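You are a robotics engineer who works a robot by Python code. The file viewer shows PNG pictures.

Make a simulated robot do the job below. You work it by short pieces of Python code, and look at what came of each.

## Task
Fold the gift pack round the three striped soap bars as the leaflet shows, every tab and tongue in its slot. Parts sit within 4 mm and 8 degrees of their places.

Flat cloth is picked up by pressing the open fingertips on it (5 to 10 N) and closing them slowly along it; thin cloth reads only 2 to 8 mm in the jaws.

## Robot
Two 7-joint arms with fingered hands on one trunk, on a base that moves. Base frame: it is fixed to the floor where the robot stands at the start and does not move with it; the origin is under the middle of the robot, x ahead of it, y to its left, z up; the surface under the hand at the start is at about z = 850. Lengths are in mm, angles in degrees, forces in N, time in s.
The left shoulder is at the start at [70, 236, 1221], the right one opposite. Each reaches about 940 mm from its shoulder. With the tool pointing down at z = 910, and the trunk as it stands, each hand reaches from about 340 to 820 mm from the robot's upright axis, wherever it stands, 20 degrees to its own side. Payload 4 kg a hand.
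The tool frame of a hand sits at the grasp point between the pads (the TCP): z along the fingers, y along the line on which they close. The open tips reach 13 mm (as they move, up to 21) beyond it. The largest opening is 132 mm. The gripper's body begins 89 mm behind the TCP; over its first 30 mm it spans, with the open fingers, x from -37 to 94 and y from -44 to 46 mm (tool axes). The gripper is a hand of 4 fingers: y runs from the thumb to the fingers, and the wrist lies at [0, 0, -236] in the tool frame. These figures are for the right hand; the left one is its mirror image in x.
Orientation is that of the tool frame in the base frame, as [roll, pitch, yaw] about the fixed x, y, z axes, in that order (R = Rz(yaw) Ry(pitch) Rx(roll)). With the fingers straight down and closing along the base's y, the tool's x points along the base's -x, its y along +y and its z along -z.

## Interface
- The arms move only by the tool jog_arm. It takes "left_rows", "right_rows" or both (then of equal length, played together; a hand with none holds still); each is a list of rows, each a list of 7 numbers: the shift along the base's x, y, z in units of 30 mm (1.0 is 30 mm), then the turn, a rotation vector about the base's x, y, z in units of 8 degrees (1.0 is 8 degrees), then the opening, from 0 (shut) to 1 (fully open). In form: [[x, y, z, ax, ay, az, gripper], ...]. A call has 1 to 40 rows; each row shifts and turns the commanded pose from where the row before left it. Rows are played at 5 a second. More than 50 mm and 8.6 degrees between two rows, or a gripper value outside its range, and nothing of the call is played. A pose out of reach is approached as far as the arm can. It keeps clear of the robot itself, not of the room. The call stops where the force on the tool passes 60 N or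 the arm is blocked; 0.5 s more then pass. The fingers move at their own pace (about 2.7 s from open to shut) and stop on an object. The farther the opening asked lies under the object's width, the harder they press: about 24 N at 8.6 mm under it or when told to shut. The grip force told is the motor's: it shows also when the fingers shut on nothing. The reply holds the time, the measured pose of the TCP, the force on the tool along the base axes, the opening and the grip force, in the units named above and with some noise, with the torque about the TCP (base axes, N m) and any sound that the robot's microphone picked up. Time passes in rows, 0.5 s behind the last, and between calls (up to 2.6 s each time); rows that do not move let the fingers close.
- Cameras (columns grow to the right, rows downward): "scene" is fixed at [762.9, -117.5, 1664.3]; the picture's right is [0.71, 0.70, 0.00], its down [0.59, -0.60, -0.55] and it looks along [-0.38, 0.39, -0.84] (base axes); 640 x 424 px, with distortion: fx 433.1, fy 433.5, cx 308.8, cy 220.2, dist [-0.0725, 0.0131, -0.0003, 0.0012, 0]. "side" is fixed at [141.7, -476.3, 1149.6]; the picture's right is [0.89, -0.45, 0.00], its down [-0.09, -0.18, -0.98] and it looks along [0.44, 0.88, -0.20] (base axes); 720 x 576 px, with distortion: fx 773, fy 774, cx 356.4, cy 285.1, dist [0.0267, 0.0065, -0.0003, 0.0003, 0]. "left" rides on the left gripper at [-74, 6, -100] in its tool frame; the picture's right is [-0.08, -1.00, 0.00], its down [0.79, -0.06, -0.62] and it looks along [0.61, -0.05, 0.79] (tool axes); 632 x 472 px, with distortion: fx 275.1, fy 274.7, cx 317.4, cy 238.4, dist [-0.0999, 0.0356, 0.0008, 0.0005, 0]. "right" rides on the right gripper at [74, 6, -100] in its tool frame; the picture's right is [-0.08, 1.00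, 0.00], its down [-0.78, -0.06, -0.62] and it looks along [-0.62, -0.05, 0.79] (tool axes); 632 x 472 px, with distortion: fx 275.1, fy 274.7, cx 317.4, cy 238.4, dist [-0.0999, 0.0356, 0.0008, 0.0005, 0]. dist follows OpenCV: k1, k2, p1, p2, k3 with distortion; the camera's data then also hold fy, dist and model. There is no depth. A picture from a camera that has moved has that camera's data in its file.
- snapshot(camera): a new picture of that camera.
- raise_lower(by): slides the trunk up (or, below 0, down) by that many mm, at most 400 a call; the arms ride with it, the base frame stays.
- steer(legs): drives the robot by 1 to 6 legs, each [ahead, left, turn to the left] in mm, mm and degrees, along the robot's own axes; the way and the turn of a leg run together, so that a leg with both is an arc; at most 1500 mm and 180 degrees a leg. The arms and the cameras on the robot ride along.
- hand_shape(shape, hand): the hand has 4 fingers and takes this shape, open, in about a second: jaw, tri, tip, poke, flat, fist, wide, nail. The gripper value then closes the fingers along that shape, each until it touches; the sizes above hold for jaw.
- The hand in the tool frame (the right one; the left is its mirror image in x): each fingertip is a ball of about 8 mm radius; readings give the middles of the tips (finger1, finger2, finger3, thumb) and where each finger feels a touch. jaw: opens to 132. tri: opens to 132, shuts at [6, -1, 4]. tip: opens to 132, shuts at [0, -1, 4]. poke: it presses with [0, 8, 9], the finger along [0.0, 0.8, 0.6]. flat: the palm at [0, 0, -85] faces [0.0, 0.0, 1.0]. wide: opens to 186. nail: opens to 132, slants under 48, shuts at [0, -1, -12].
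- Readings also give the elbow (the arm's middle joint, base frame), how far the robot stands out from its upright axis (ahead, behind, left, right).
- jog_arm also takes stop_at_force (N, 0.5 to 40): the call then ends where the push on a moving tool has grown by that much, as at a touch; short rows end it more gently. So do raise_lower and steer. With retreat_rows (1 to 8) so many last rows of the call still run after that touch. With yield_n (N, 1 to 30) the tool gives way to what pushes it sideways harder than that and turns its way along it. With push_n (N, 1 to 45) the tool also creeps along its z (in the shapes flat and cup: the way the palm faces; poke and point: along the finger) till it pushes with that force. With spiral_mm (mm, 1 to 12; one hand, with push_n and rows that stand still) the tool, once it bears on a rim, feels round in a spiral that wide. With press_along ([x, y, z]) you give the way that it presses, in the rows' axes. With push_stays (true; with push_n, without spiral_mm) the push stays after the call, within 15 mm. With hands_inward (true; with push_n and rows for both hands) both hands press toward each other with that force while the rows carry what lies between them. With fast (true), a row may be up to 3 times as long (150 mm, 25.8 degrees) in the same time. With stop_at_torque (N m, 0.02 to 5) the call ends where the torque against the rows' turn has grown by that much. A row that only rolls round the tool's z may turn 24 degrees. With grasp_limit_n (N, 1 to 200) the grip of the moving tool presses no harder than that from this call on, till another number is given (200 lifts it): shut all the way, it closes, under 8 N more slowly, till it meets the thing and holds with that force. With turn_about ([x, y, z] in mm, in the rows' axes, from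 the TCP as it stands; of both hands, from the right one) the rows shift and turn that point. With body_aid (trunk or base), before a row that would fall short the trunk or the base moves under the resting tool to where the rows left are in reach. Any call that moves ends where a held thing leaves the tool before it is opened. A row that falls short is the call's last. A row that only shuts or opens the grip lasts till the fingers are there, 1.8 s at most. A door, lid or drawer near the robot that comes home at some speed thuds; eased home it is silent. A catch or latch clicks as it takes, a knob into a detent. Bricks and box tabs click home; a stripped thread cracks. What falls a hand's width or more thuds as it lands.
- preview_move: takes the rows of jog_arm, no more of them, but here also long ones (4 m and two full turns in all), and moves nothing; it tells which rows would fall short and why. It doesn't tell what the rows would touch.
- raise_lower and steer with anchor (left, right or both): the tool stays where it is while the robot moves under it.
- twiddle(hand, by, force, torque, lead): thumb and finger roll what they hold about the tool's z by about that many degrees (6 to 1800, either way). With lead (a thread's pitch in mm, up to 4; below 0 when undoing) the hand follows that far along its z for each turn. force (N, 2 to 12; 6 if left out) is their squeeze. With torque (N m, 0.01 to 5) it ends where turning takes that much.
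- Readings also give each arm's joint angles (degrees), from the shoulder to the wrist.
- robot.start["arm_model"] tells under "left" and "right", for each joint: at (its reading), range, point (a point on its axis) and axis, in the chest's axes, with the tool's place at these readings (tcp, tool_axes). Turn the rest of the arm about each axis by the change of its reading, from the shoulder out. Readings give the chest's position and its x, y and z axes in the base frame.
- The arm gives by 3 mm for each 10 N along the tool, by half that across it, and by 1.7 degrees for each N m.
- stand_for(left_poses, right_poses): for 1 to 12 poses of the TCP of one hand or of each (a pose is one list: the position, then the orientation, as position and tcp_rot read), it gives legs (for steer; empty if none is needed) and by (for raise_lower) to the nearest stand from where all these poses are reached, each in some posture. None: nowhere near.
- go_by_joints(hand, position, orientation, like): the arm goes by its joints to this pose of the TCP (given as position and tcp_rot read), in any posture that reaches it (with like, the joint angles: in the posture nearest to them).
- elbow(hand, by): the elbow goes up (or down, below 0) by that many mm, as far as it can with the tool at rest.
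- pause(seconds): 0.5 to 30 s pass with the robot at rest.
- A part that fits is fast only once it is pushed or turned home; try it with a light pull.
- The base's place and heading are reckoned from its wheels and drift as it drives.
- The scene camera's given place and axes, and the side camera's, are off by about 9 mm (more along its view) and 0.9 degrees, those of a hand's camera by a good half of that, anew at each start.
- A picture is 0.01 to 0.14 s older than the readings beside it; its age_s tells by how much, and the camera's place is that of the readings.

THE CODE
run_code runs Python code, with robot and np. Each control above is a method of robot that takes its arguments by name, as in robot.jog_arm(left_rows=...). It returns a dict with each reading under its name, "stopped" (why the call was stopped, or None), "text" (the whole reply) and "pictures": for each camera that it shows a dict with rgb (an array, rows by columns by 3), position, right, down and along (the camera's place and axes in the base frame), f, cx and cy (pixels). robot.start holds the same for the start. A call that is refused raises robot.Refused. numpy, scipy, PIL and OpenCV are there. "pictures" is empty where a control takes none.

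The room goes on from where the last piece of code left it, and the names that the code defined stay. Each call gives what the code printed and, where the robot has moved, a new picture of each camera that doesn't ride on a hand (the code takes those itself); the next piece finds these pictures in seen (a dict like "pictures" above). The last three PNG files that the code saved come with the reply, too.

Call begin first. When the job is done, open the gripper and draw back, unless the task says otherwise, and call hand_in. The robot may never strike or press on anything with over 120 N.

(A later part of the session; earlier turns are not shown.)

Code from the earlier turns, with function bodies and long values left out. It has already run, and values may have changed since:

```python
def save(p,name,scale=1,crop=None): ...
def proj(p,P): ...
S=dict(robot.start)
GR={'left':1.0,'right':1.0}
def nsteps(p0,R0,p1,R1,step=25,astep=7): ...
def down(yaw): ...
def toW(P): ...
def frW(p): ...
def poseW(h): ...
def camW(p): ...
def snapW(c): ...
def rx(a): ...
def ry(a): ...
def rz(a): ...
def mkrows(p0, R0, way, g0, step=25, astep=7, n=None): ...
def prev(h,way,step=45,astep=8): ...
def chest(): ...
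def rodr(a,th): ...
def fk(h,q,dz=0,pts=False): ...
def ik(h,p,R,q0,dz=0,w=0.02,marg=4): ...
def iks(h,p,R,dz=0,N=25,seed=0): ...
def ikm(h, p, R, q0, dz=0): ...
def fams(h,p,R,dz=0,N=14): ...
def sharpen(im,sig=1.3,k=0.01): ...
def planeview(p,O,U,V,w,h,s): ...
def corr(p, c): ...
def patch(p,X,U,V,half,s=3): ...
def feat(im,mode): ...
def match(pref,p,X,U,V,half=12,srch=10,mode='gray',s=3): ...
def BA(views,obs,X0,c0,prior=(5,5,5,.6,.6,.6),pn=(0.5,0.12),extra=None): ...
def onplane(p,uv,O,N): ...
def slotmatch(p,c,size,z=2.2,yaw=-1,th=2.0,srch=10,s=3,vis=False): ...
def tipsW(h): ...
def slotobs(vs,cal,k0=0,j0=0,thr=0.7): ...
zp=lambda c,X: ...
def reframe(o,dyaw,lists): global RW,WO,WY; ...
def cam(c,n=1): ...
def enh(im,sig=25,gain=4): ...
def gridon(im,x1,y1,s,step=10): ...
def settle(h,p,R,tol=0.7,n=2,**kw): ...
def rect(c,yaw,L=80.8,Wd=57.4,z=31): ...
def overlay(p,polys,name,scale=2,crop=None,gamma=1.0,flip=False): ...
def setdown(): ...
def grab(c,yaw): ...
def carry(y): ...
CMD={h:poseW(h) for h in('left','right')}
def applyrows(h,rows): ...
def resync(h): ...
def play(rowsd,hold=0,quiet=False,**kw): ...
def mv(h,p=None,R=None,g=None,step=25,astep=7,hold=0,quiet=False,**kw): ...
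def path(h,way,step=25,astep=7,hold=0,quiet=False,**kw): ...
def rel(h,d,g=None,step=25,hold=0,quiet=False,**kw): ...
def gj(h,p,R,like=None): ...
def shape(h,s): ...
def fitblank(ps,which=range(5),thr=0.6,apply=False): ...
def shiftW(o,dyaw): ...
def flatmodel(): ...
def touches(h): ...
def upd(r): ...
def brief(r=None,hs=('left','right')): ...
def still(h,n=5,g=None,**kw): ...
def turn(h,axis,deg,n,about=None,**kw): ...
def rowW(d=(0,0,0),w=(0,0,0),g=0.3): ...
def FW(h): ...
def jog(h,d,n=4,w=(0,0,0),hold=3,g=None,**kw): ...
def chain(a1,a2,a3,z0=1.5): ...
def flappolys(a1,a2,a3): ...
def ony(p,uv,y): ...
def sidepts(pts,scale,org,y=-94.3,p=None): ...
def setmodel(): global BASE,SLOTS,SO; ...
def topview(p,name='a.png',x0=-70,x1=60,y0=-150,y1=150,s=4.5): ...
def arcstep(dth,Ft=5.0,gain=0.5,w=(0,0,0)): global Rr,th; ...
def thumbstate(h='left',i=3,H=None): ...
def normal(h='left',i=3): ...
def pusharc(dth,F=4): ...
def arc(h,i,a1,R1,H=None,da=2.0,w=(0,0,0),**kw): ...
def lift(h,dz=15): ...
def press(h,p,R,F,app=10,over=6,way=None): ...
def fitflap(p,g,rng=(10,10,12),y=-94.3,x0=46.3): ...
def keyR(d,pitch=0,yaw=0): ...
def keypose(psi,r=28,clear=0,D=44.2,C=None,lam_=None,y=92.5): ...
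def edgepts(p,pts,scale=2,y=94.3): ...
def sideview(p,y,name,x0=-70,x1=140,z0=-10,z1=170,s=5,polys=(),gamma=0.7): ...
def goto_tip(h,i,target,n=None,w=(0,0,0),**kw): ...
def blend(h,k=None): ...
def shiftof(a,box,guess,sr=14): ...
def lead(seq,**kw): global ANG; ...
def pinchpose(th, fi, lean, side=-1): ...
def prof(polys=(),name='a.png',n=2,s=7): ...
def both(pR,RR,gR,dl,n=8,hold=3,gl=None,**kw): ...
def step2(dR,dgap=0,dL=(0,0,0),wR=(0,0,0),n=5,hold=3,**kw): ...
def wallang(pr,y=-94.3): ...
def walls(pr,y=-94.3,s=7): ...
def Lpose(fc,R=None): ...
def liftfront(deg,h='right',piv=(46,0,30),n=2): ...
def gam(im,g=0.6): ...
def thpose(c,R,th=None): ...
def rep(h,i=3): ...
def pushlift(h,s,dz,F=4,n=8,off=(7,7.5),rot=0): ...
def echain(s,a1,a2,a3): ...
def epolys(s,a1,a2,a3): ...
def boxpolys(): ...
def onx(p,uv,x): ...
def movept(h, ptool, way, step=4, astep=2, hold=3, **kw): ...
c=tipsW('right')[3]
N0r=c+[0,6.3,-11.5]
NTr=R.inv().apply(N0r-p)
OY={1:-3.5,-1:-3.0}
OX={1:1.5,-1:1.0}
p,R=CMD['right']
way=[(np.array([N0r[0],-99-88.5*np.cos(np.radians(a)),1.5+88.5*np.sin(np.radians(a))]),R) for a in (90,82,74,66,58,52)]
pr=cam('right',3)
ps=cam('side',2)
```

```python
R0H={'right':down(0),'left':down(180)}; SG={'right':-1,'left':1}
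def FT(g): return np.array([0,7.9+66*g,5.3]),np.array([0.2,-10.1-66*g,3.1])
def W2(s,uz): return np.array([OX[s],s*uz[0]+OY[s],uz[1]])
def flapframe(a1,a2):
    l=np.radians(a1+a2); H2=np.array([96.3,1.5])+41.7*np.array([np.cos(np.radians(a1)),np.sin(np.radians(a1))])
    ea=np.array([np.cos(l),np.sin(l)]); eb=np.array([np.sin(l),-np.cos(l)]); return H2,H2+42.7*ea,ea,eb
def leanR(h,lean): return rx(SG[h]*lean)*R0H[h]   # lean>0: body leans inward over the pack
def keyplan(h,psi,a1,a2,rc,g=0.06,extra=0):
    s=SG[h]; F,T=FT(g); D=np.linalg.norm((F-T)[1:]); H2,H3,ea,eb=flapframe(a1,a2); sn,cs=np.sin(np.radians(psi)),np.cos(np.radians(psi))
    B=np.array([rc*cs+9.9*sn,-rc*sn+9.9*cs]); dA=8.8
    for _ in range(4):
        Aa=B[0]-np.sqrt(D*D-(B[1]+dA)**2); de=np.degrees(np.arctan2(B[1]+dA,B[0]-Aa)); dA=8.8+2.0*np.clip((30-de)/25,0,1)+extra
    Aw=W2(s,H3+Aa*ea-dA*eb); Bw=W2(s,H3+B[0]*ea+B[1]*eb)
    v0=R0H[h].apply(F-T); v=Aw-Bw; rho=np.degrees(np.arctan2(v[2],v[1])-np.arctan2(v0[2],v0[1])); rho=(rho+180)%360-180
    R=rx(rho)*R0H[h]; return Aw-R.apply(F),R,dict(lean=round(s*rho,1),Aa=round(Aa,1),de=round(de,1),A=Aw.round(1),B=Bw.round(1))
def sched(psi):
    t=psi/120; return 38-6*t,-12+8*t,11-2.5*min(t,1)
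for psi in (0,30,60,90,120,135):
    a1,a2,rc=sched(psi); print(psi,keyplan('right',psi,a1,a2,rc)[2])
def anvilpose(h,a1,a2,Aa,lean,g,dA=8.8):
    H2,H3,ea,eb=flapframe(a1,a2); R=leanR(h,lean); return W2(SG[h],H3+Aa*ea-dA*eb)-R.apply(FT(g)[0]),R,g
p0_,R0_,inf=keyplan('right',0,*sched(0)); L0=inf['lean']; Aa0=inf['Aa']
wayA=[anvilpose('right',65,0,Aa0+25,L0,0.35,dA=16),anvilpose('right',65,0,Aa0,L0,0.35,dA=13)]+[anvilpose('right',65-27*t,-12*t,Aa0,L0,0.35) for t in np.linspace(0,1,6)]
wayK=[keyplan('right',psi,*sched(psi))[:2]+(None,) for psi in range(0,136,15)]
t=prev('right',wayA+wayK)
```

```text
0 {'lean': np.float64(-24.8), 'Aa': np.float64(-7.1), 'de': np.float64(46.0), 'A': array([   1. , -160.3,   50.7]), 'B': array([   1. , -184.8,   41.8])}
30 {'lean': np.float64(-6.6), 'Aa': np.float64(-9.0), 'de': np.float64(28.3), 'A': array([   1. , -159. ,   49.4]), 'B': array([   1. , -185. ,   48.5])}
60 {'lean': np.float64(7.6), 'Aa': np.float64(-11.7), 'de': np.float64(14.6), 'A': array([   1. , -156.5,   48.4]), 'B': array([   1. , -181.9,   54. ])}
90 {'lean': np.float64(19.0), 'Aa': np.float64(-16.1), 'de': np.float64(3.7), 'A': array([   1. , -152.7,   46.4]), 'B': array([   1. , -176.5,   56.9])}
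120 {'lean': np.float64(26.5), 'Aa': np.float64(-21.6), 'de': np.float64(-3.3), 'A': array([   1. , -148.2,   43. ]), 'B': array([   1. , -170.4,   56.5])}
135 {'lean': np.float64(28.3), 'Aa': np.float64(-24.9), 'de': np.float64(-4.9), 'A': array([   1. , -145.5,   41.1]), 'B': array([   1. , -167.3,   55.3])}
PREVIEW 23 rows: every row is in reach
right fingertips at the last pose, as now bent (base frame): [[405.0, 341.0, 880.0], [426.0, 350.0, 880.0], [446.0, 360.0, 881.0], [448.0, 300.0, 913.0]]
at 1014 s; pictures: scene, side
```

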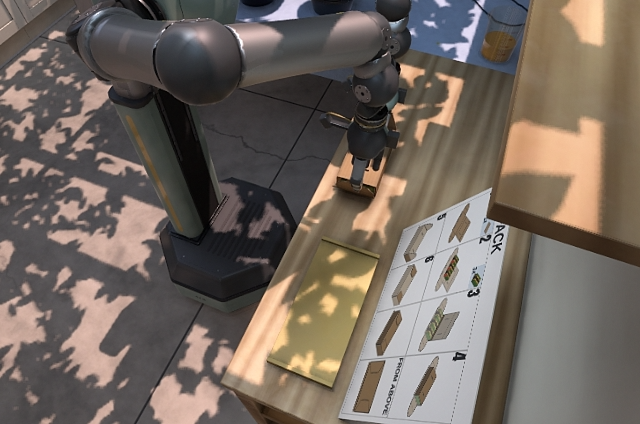

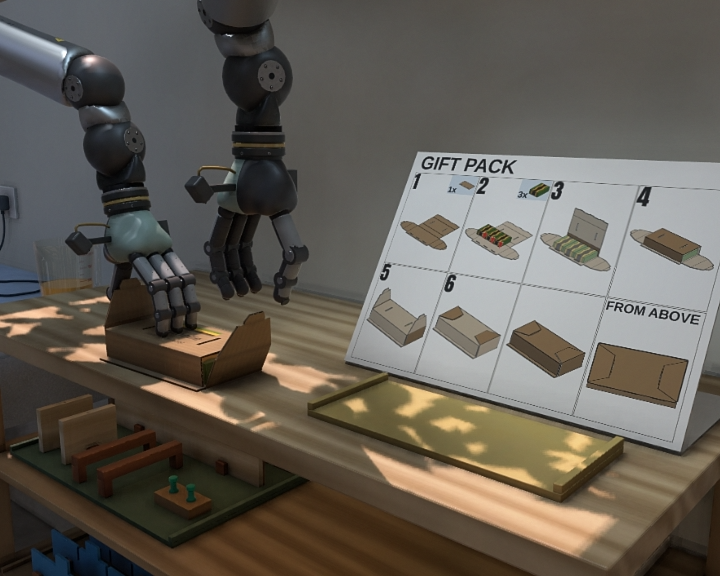

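```python
r=path('right',wayA[:1],step=10,quiet=True)
r=path('right',wayA[1:],step=5,stop_at_force=4,hold=3); print(tipsW('right').round(1))
def look(h,a,name='a.png',side=True,crop=(190,110,450,360),sc=4):
    s=SG[h]; p=cam(h,2); overlay(p,epolys(s,*a),name,sc,crop=crop,gamma=0.7)
    if side: overlay(cam('side',2),epolys(s,*a),'b.png',6,crop=(170,260,350,400) if s<0 else (40,250,220,390))
    return p
pr=look('right',(38,-12,0),'c.png',side=False)
# close while keeping the fingers in place
rows=[]; gs=np.linspace(0.35,0.06,9)[1:]; yv=R0_.as_matrix()[:,1]
for g in gs: rows.append(rowW(yv*66*(0.29/8),g=g))
rows2=[rowW(yv*66*(0.29/8),g=0.35)]+[rowW(yv*66*(0.29/8) if i<7 else (0,0,0),g=g) for i,g in enumerate(gs)]
r=play({'right':rows2},hold=4); print(tipsW('right').round(1),CMD['right'][0],p0_)
pr=look('right',(38,-12,0))
```

```text
R [   0.6 -190.5   40.7] z [  0  42 -91] y [ 0 91 42] meanF [0.2 0.5 0.2] gap 45.9 gf 0.1 q [ 105   52 -120  104  -51   21   52]
[[ -22.5 -159.7   48.7]
 [   0.8 -159.9   47.8]
 [  23.1 -161.1   49.6]
 [   0.7 -219.    23.8]]
R [   2.  -173.5   50.3] z [  0  42 -91] y [ 0 91 42] meanF [0.1 0.5 0.7] gap 11.9 gf 9.9 q [ 105   51 -119  105  -51   20   55]
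    touch tool [[23.5, 5.5, 7.9], [-0.6, 6.0, 7.8], [-23.5, 6.2, 8.8], [0.6, -1.7, -2.4]] W [[-21.5, -165.1, 45.5], [2.6, -164.7, 45.8], [25.5, -164.1, 44.9], [1.4, -176.0, 51.8]]
[[ -20.  -161.    51.5]
 [   2.  -160.9   51.8]
 [  25.1 -160.8   52.1]
 [   2.2 -181.    45.1]] [   1.1 -173.3   50.3] [   1.  -173.3   50.5]
at 1023 s; pictures: scene, side, c.png, a.png, b.png
```

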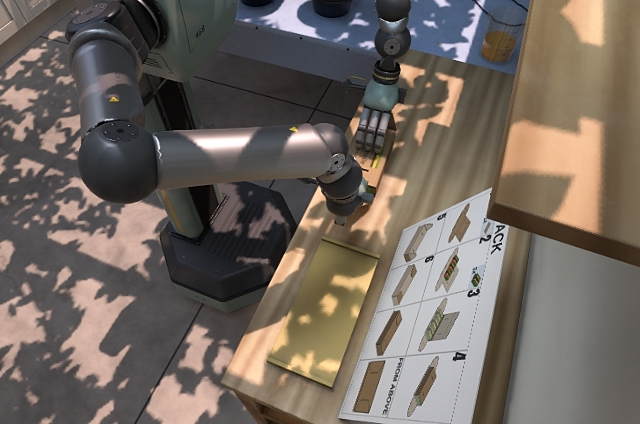

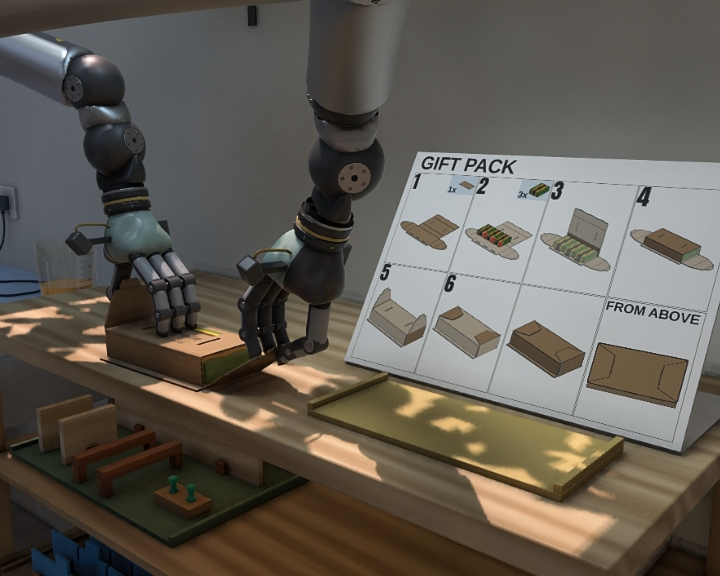

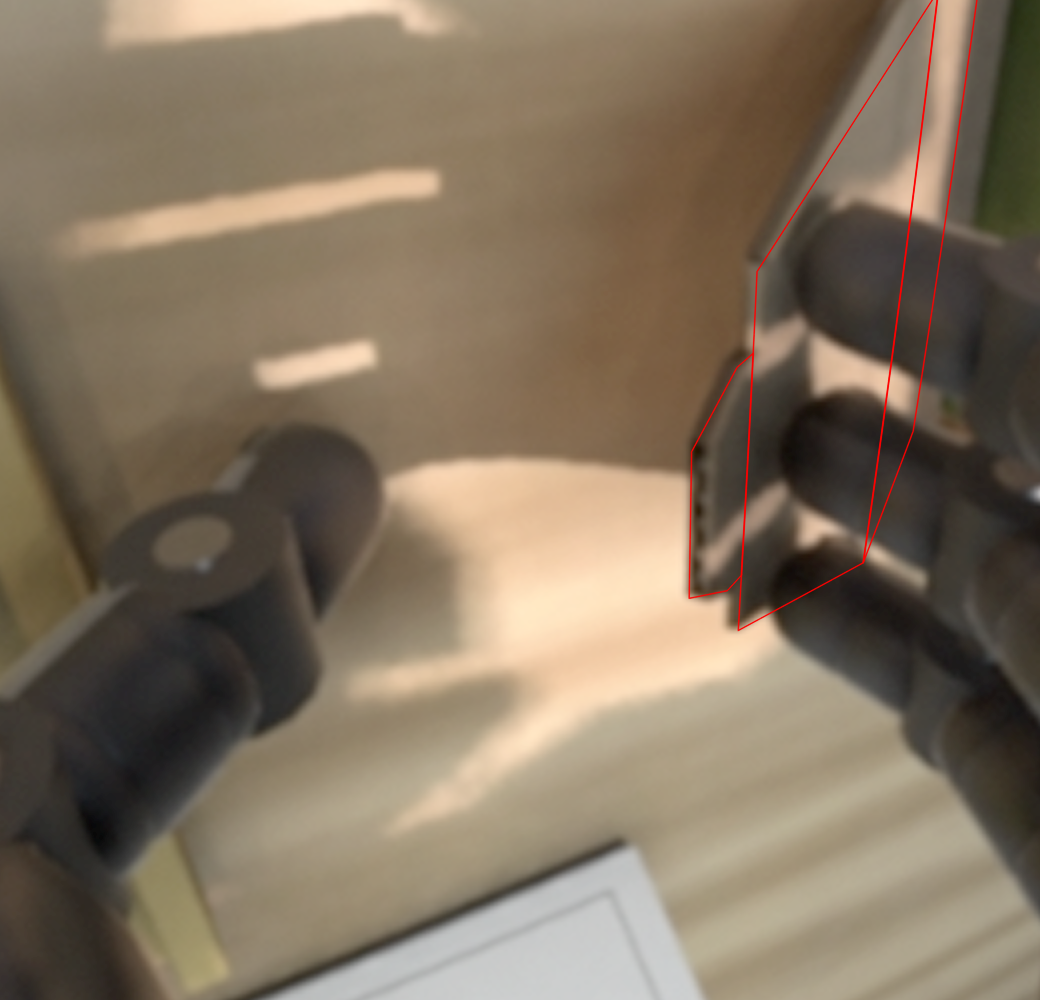

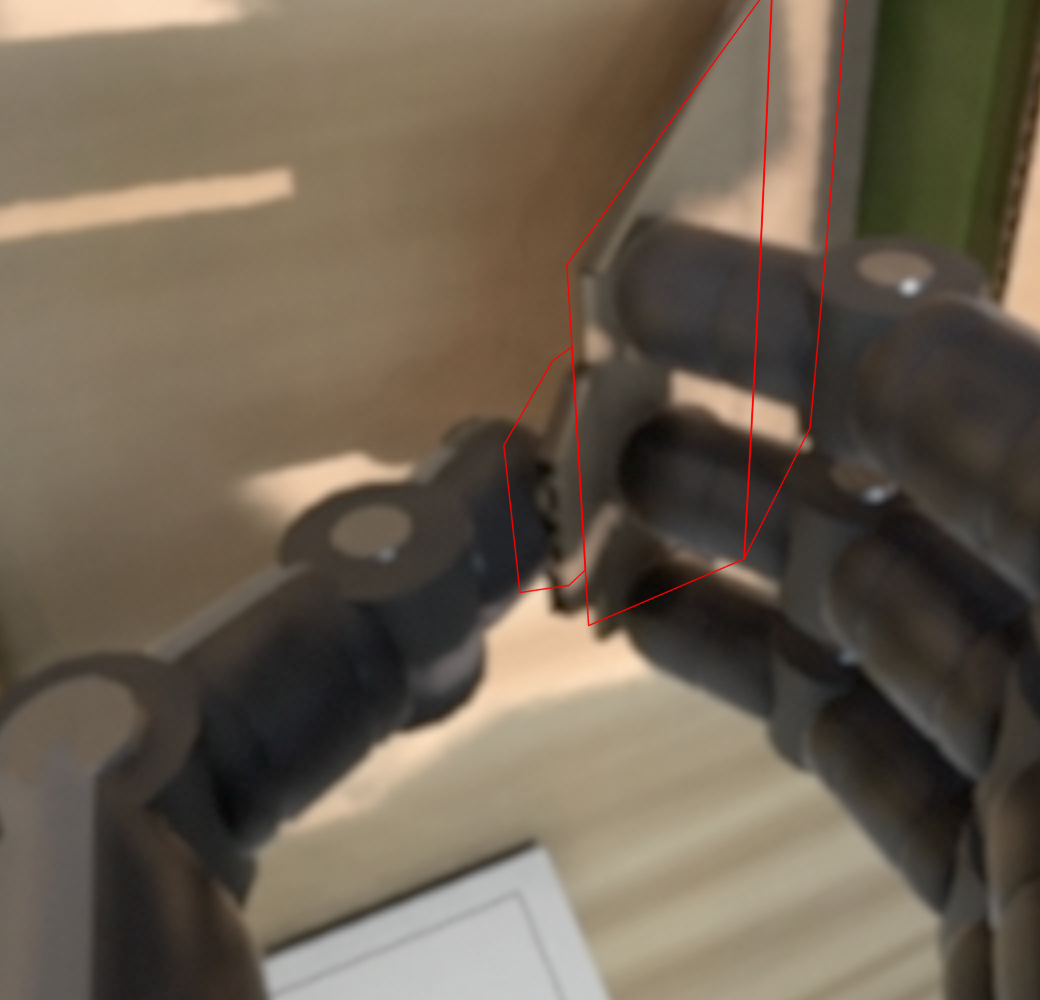

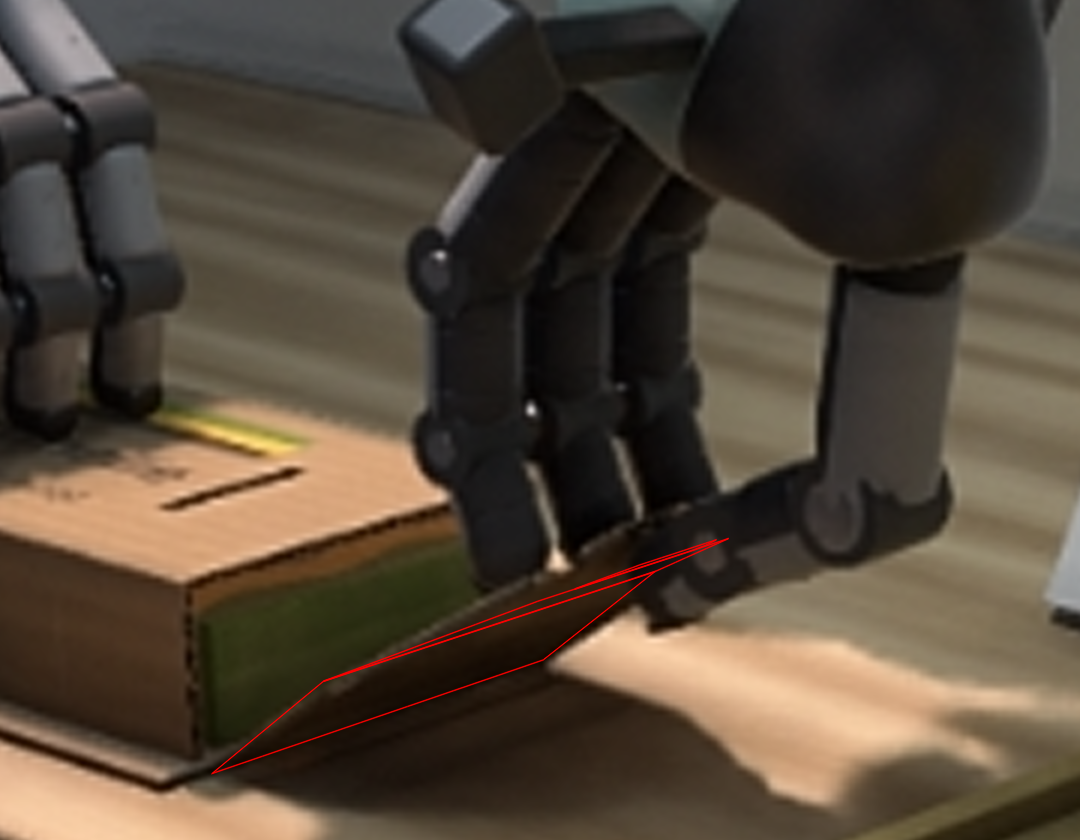

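```python
GK=0.08
r=still('right',6,g=0.17,quiet=True)
if r['stopped']: r=still('right',6,g=0.17,quiet=True)
pa,Ra,_=anvilpose('right',38,-12,-9.5,-30,GK)
r=mv('right',pa,Ra,step=3,astep=2,hold=2)
r=still('right',8,g=GK); print(np.array(S['right_fingertips']))
pr=look('right',(38,-12,10))
for psi in (0,30,60,90,120,135):
    a1,a2,rc=sched(psi); print(psi,keyplan('right',psi,a1,a2,rc,GK)[2])
```

```text
R [   1.  -171.1   48.1] z [  0  50 -87] y [ 0 87 50] meanF [0.  0.2 0.1] gap 20.6 gf 0.0 q [ 103   53 -118  104  -48   23   52]
R [   0.9 -171.3   48. ] z [  0  50 -87] y [ 0 87 50] meanF [0.1 0.2 0.2] gap 10.9 gf 0.0 q [ 103   53 -118  104  -48   23   52]
[[ 22.9  14.3   6.1]
 [  0.2  12.9   4.5]
 [-23.   13.4   5. ]
 [ -0.2 -15.2   3.1]]
0 {'lean': np.float64(-19.2), 'Aa': np.float64(-10.7), 'de': np.float64(40.8), 'A': array([   1. , -157.1,   49.1]), 'B': array([   1. , -184.8,   41.8])}
30 {'lean': np.float64(-3.8), 'Aa': np.float64(-11.8), 'de': np.float64(25.9), 'A': array([   1. , -156.4,   48.2]), 'B': array([   1. , -185. ,   48.5])}
60 {'lean': np.float64(9.2), 'Aa': np.float64(-14.4), 'de': np.float64(13.4), 'A': array([   1. , -154.1,   47.3]), 'B': array([   1. , -181.9,   54. ])}
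90 {'lean': np.float64(19.7), 'Aa': np.float64(-18.7), 'de': np.float64(3.4), 'A': array([   1. , -150.4,   45.2]), 'B': array([   1. , -176.5,   56.9])}
120 {'lean': np.float64(26.6), 'Aa': np.float64(-24.3), 'de': np.float64(-3.0), 'A': array([   1. , -145.9,   41.8]), 'B': array([   1. , -170.4,   56.5])}
135 {'lean': np.float64(28.3), 'Aa': np.float64(-27.6), 'de': np.float64(-4.4), 'A': array([   1. , -143.2,   39.8]), 'B': array([   1. , -167.3,   55.3])}
at 1029 s; pictures: scene, side, a.png, b.png
```

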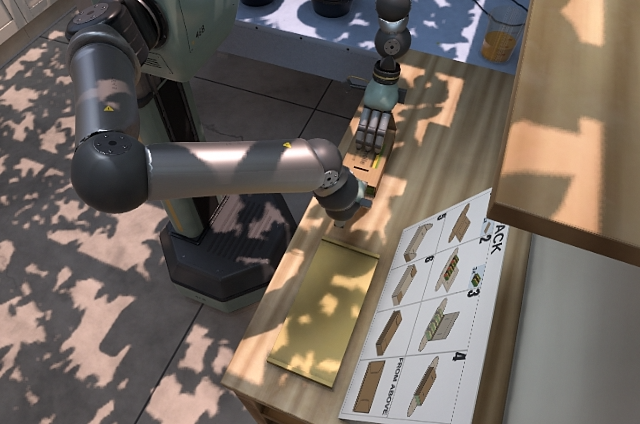

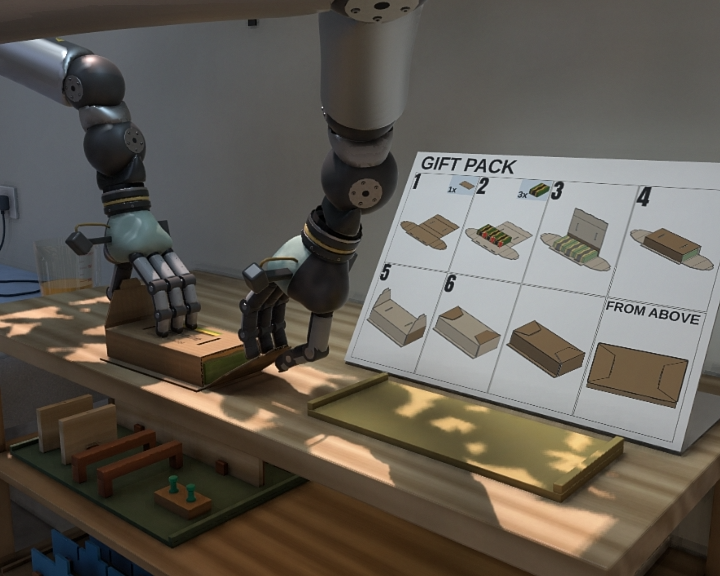

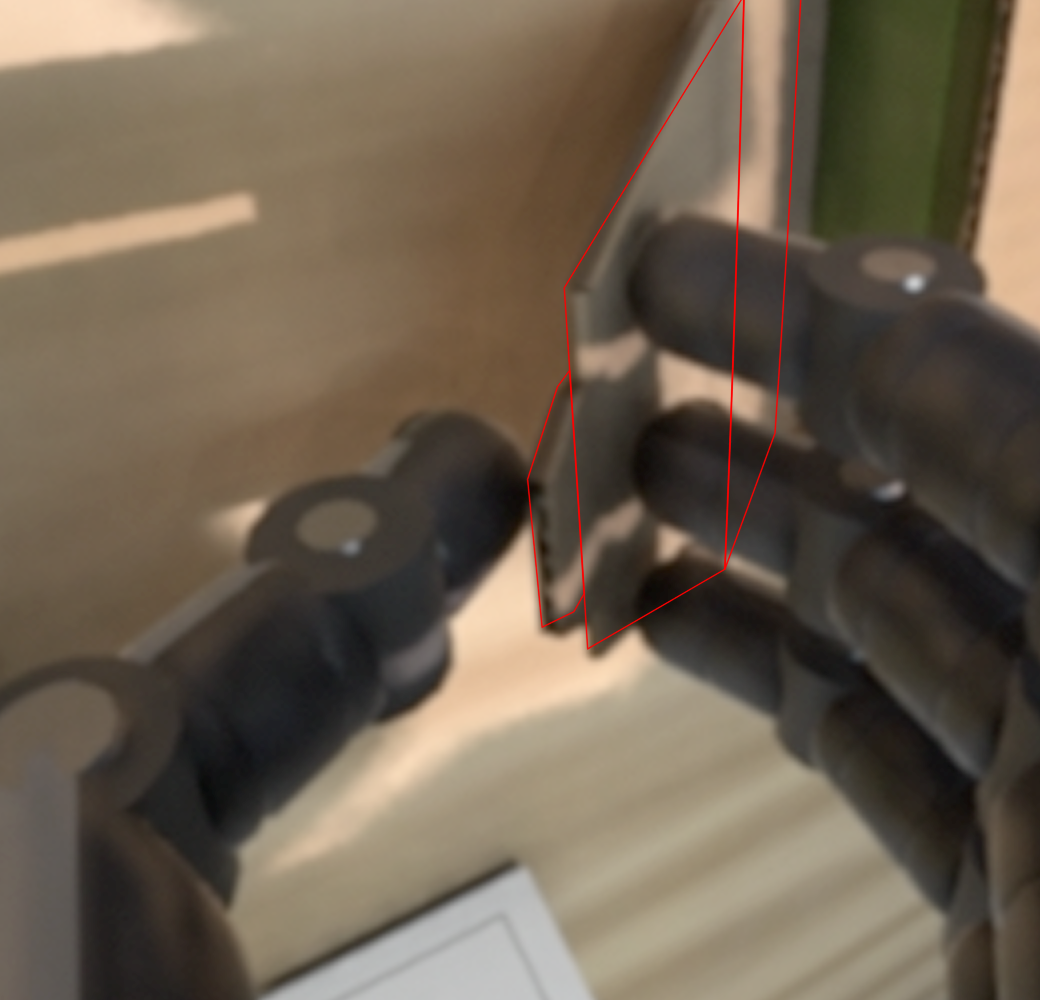

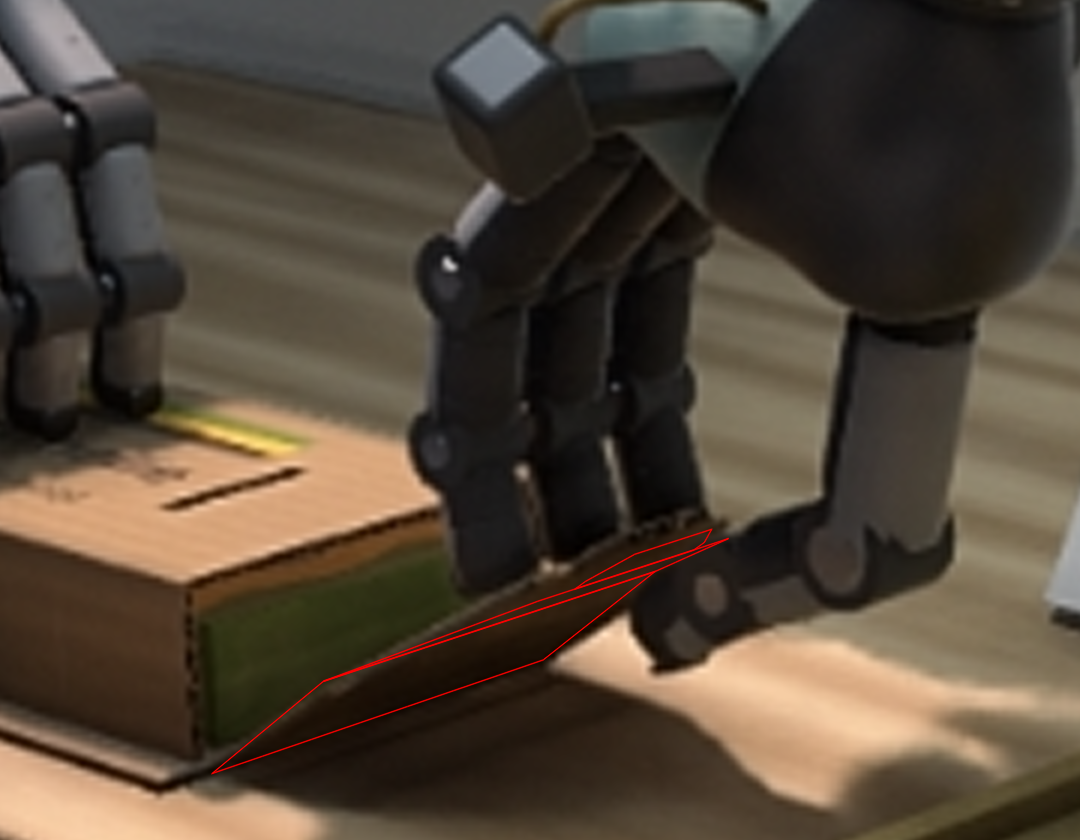

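```python
def sched(psi):
    t=psi/120; return 35-4*t,-6+4*t,11-2.0*min(t,1)
def key(h,psis,g=None,**kw):
    g=GK if g is None else g
    r=path(h,[keyplan(h,psi,*sched(psi),g)[:2]+(None,) for psi in psis],step=2,astep=2.5,hold=3,**kw)
    print('tips',tipsW(h)[[1,3]].round(1).tolist(),'nF',normal(h,1),'nT',normal(h,3)); return r
r=key('right',(10,20,30)); 
r=key('right',(40,50,60))
pr=look('right',(33,-4,60))
```

```text
R [   2.4 -168.3   53.2] z [   0    2 -100] y [  0 100   2] meanF [0.5 1.5 0.7] gap 10.4 gf 0.0 q [ 111   33 -121  105  -66   12   67]
    touch tool [[26.8, 12.3, 14.7], [4.3, 12.7, 14.7], None, [-0.3, -11.1, -4.6]] W [[-24.4, -155.8, 38.7], [-1.9, -155.3, 38.8], None, [2.8, -179.4, 57.6]]
tips [[2.7, -153.9, 48.5], [2.7, -183.0, 48.9]] nF [-4.6 -1.3 -9.7] nT [0.1 3.5 8.7]
R [  -0.2 -164.    55.6] z [ -1 -20 -98] y [  0  98 -20] meanF [2.  1.4 1.4] gap 12.4 gf 0.0 q [ 111   22 -122  102  -74   12   73]
    touch tool [[23.2, 10.6, 13.9], [0.9, 11.8, 13.6], None, [0.1, -8.7, -0.5]] W [[-23.4, -156.3, 40.0], [-1.1, -155.1, 39.9], None, [-0.3, -172.4, 57.8]]
tips [[-0.0, -151.7, 48.2], [0.1, -179.2, 55.7]] nF [-1.1 -3.4 -8.3] nT [-0.4  6.8  2.1]
at 1035 s; pictures: scene, side, a.png, b.png
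```

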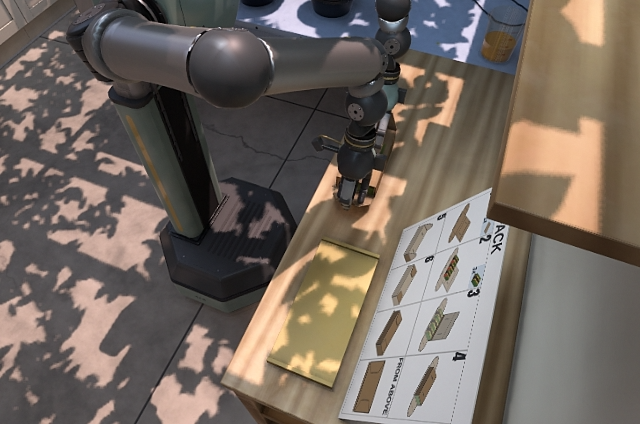

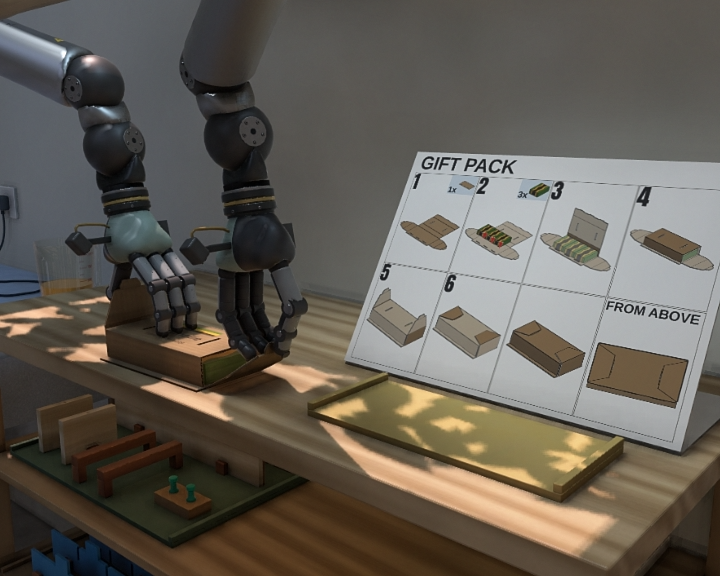

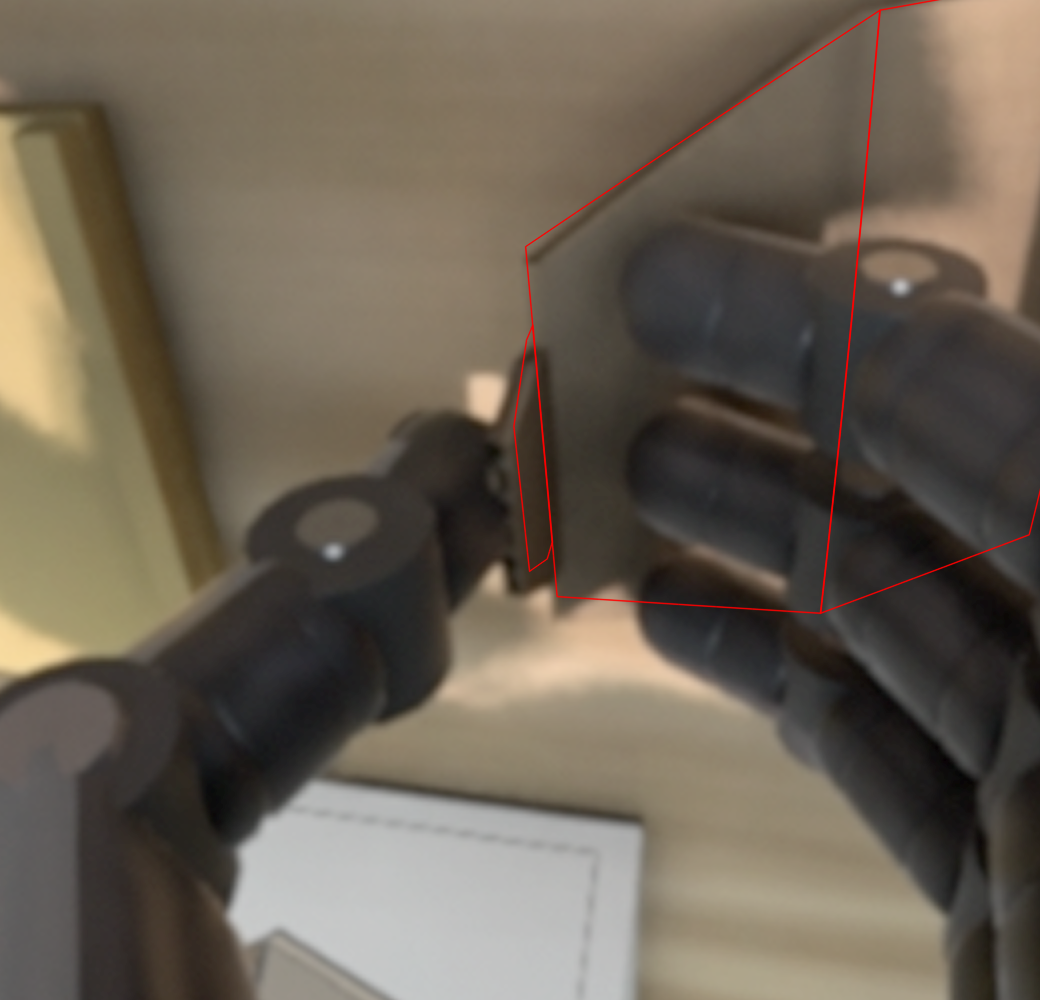

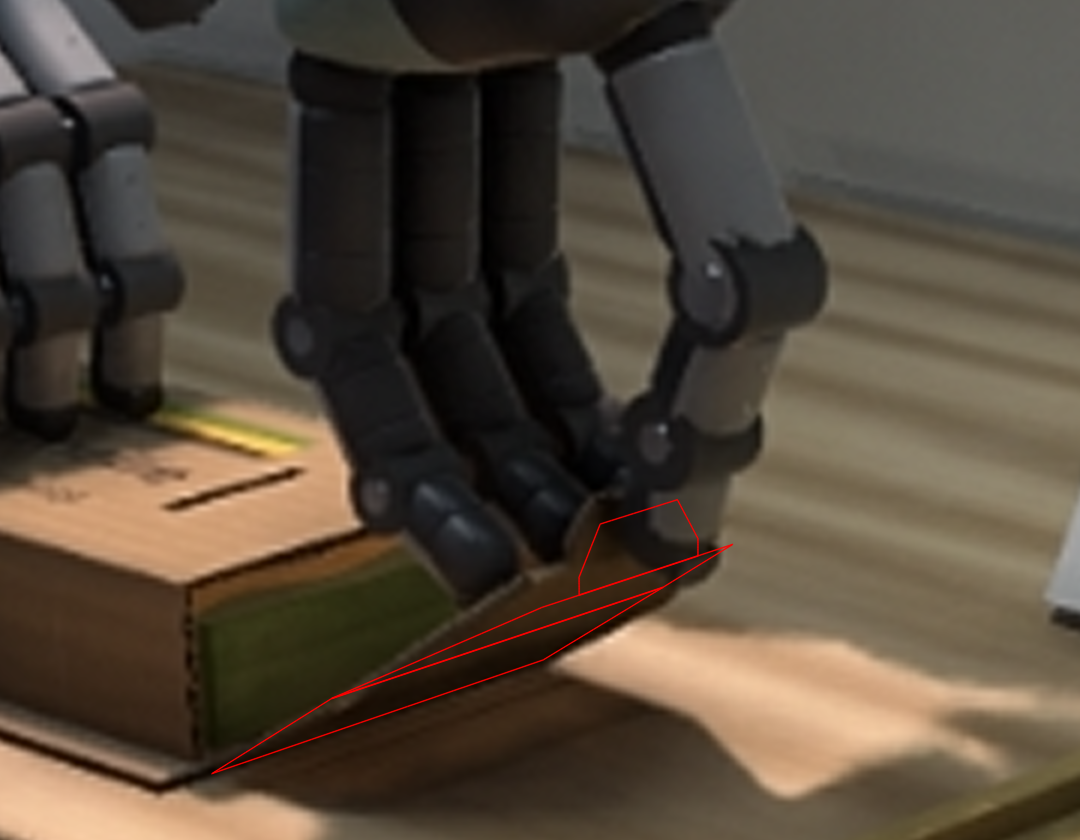

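```python
def pick(p,s,px,x,crop=(190,110),sc=4):
    uv=(np.array(px,float)+.5)/sc-.5+np.array(crop)
    from scipy.optimize import least_squares
    r=least_squares(lambda q:proj(p,np.array([x+OX[s],q[0],q[1]]))-uv,[s*130.,50.]).x
    return np.array([s*(r[0]-OY[s]),r[1]])
H3m=pick(pr,-1,(528,262),-26); tipm=pick(pr,-1,(500,450),-10.5); tipf=pick(pr,-1,(512,590),10.5); H3f=pick(pr,-1,(556,612),26); H2m=pick(pr,-1,(878,8),-45)
print(H2m,H3m,H3f,tipm,tipf)
ps=cam('side',3)
for a in ((31,6,40),):
    overlay(ps,epolys(-1,*a),'b.png',8,crop=(200,300,320,400),gamma=0.6); overlay(pr,epolys(-1,*a),'a.png',4,crop=(190,110,450,360),gamma=0.7); print(echain(-1,*a))
```

```text
[131.4  23.4] [167.5  49. ] [168.2  48.1] [169.4  62.2] [170.2  61.1]
[[ -99.3    1.5]
 [-135.    23. ]
 [-169.1   48.7]
 [-169.9   52.1]
 [-172.    61. ]]
at 1035 s; pictures: b.png, a.png
```

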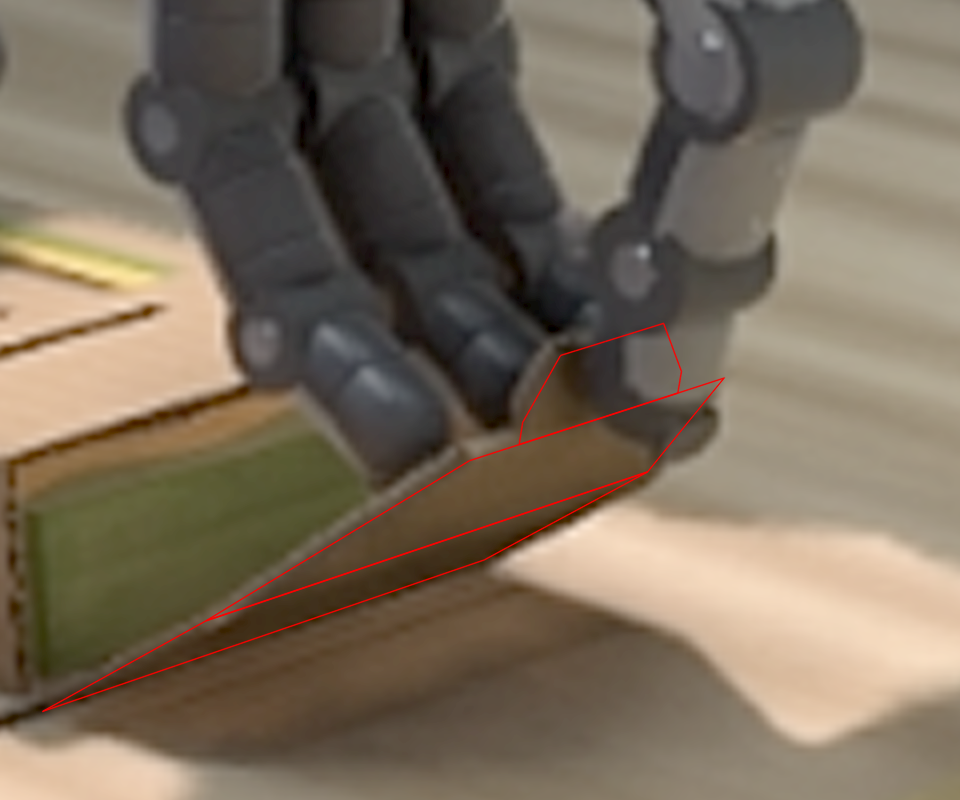

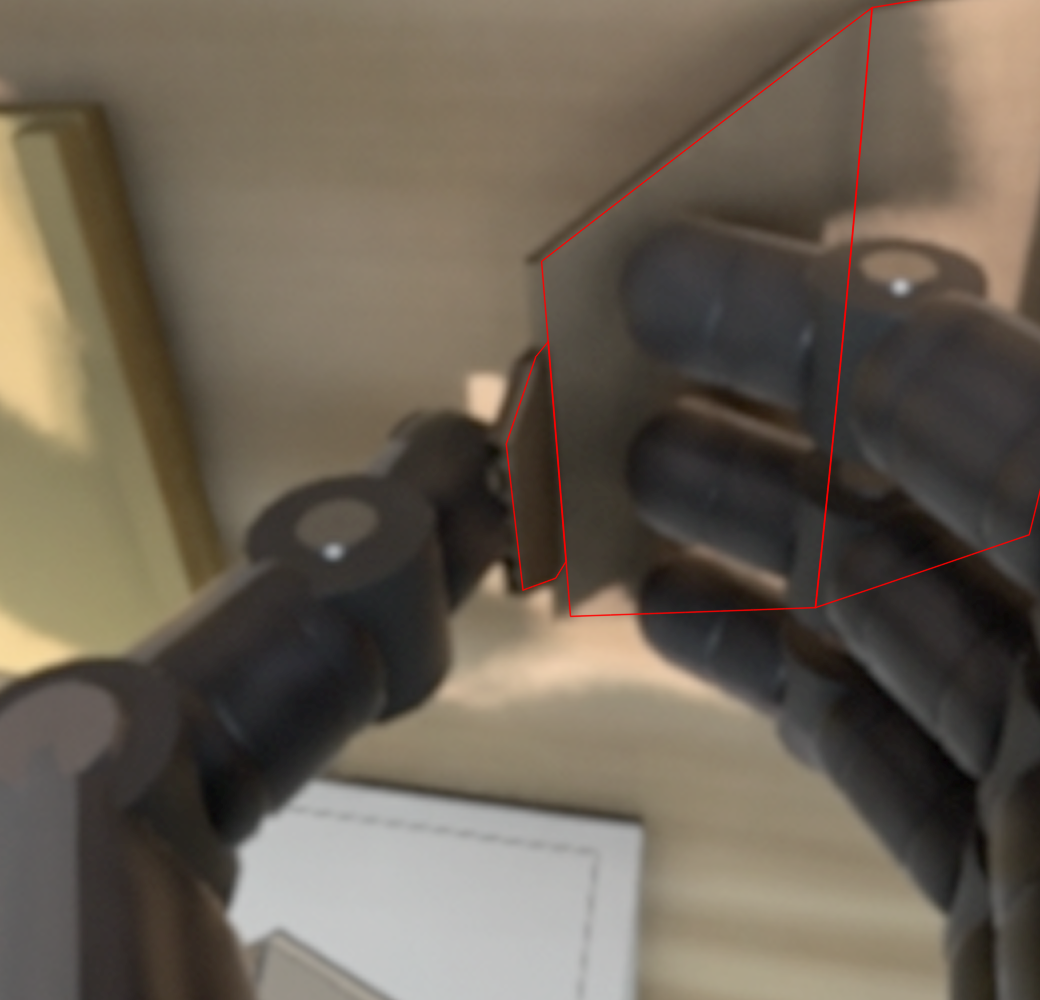

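```python
print(CMD['right'][0],poseW('right')[0]); resync('right')
def sched(psi):
    t=(psi-45)/75; return 31-6*t,6+3*t,10.0
for psi in (50,70,90,120): print(psi,keyplan('right',psi,*sched(psi),GK)[2])
r=key('right',(55,65,75,85))
pr=look('right',(28,7,85),side=False); overlay(cam('side',3),epolys(-1,28,7,85),'b.png',8,crop=(200,300,320,400),gamma=0.6)
```

```text
[   0.8 -165.7   54.8] [  -0.2 -164.    55.6]
50 {'lean': np.float64(15.1), 'Aa': np.float64(-13.3), 'de': np.float64(17.3), 'A': array([   1. , -152.8,   48.2]), 'B': array([   1. , -179.8,   57.7])}
70 {'lean': np.float64(22.6), 'Aa': np.float64(-15.6), 'de': np.float64(9.0), 'A': array([   1. , -151.6,   46.1]), 'B': array([   1. , -177.1,   59.2])}
90 {'lean': np.float64(29.2), 'Aa': np.float64(-18.7), 'de': np.float64(1.6), 'A': array([   1. , -149.7,   43.3]), 'B': array([   1. , -173.5,   59.2])}
120 {'lean': np.float64(35.2), 'Aa': np.float64(-24.9), 'de': np.float64(-5.6), 'A': array([   1. , -145.8,   38. ]), 'B': array([   1. , -167.8,   56.3])}
R [  -0.3 -161.4   55.2] z [  0 -47 -88] y [  0  88 -47] meanF [-1.7 -1.2  2.9] gap 10.3 gf 0.0 q [ 113    4 -132   95  -77   16   79]
    touch tool [[25.4, 10.9, 14.2], None, None, [0.1, -7.0, 4.5]] W [[-25.7, -158.5, 37.6], None, None, [-0.3, -169.7, 54.5]]
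tips [[-0.2, -151.7, 44.7], [-0.0, -175.2, 58.3]] nF None nT [-0.3  5.5 -3.8]
at 1038 s; pictures: scene, side, a.png, b.png
```

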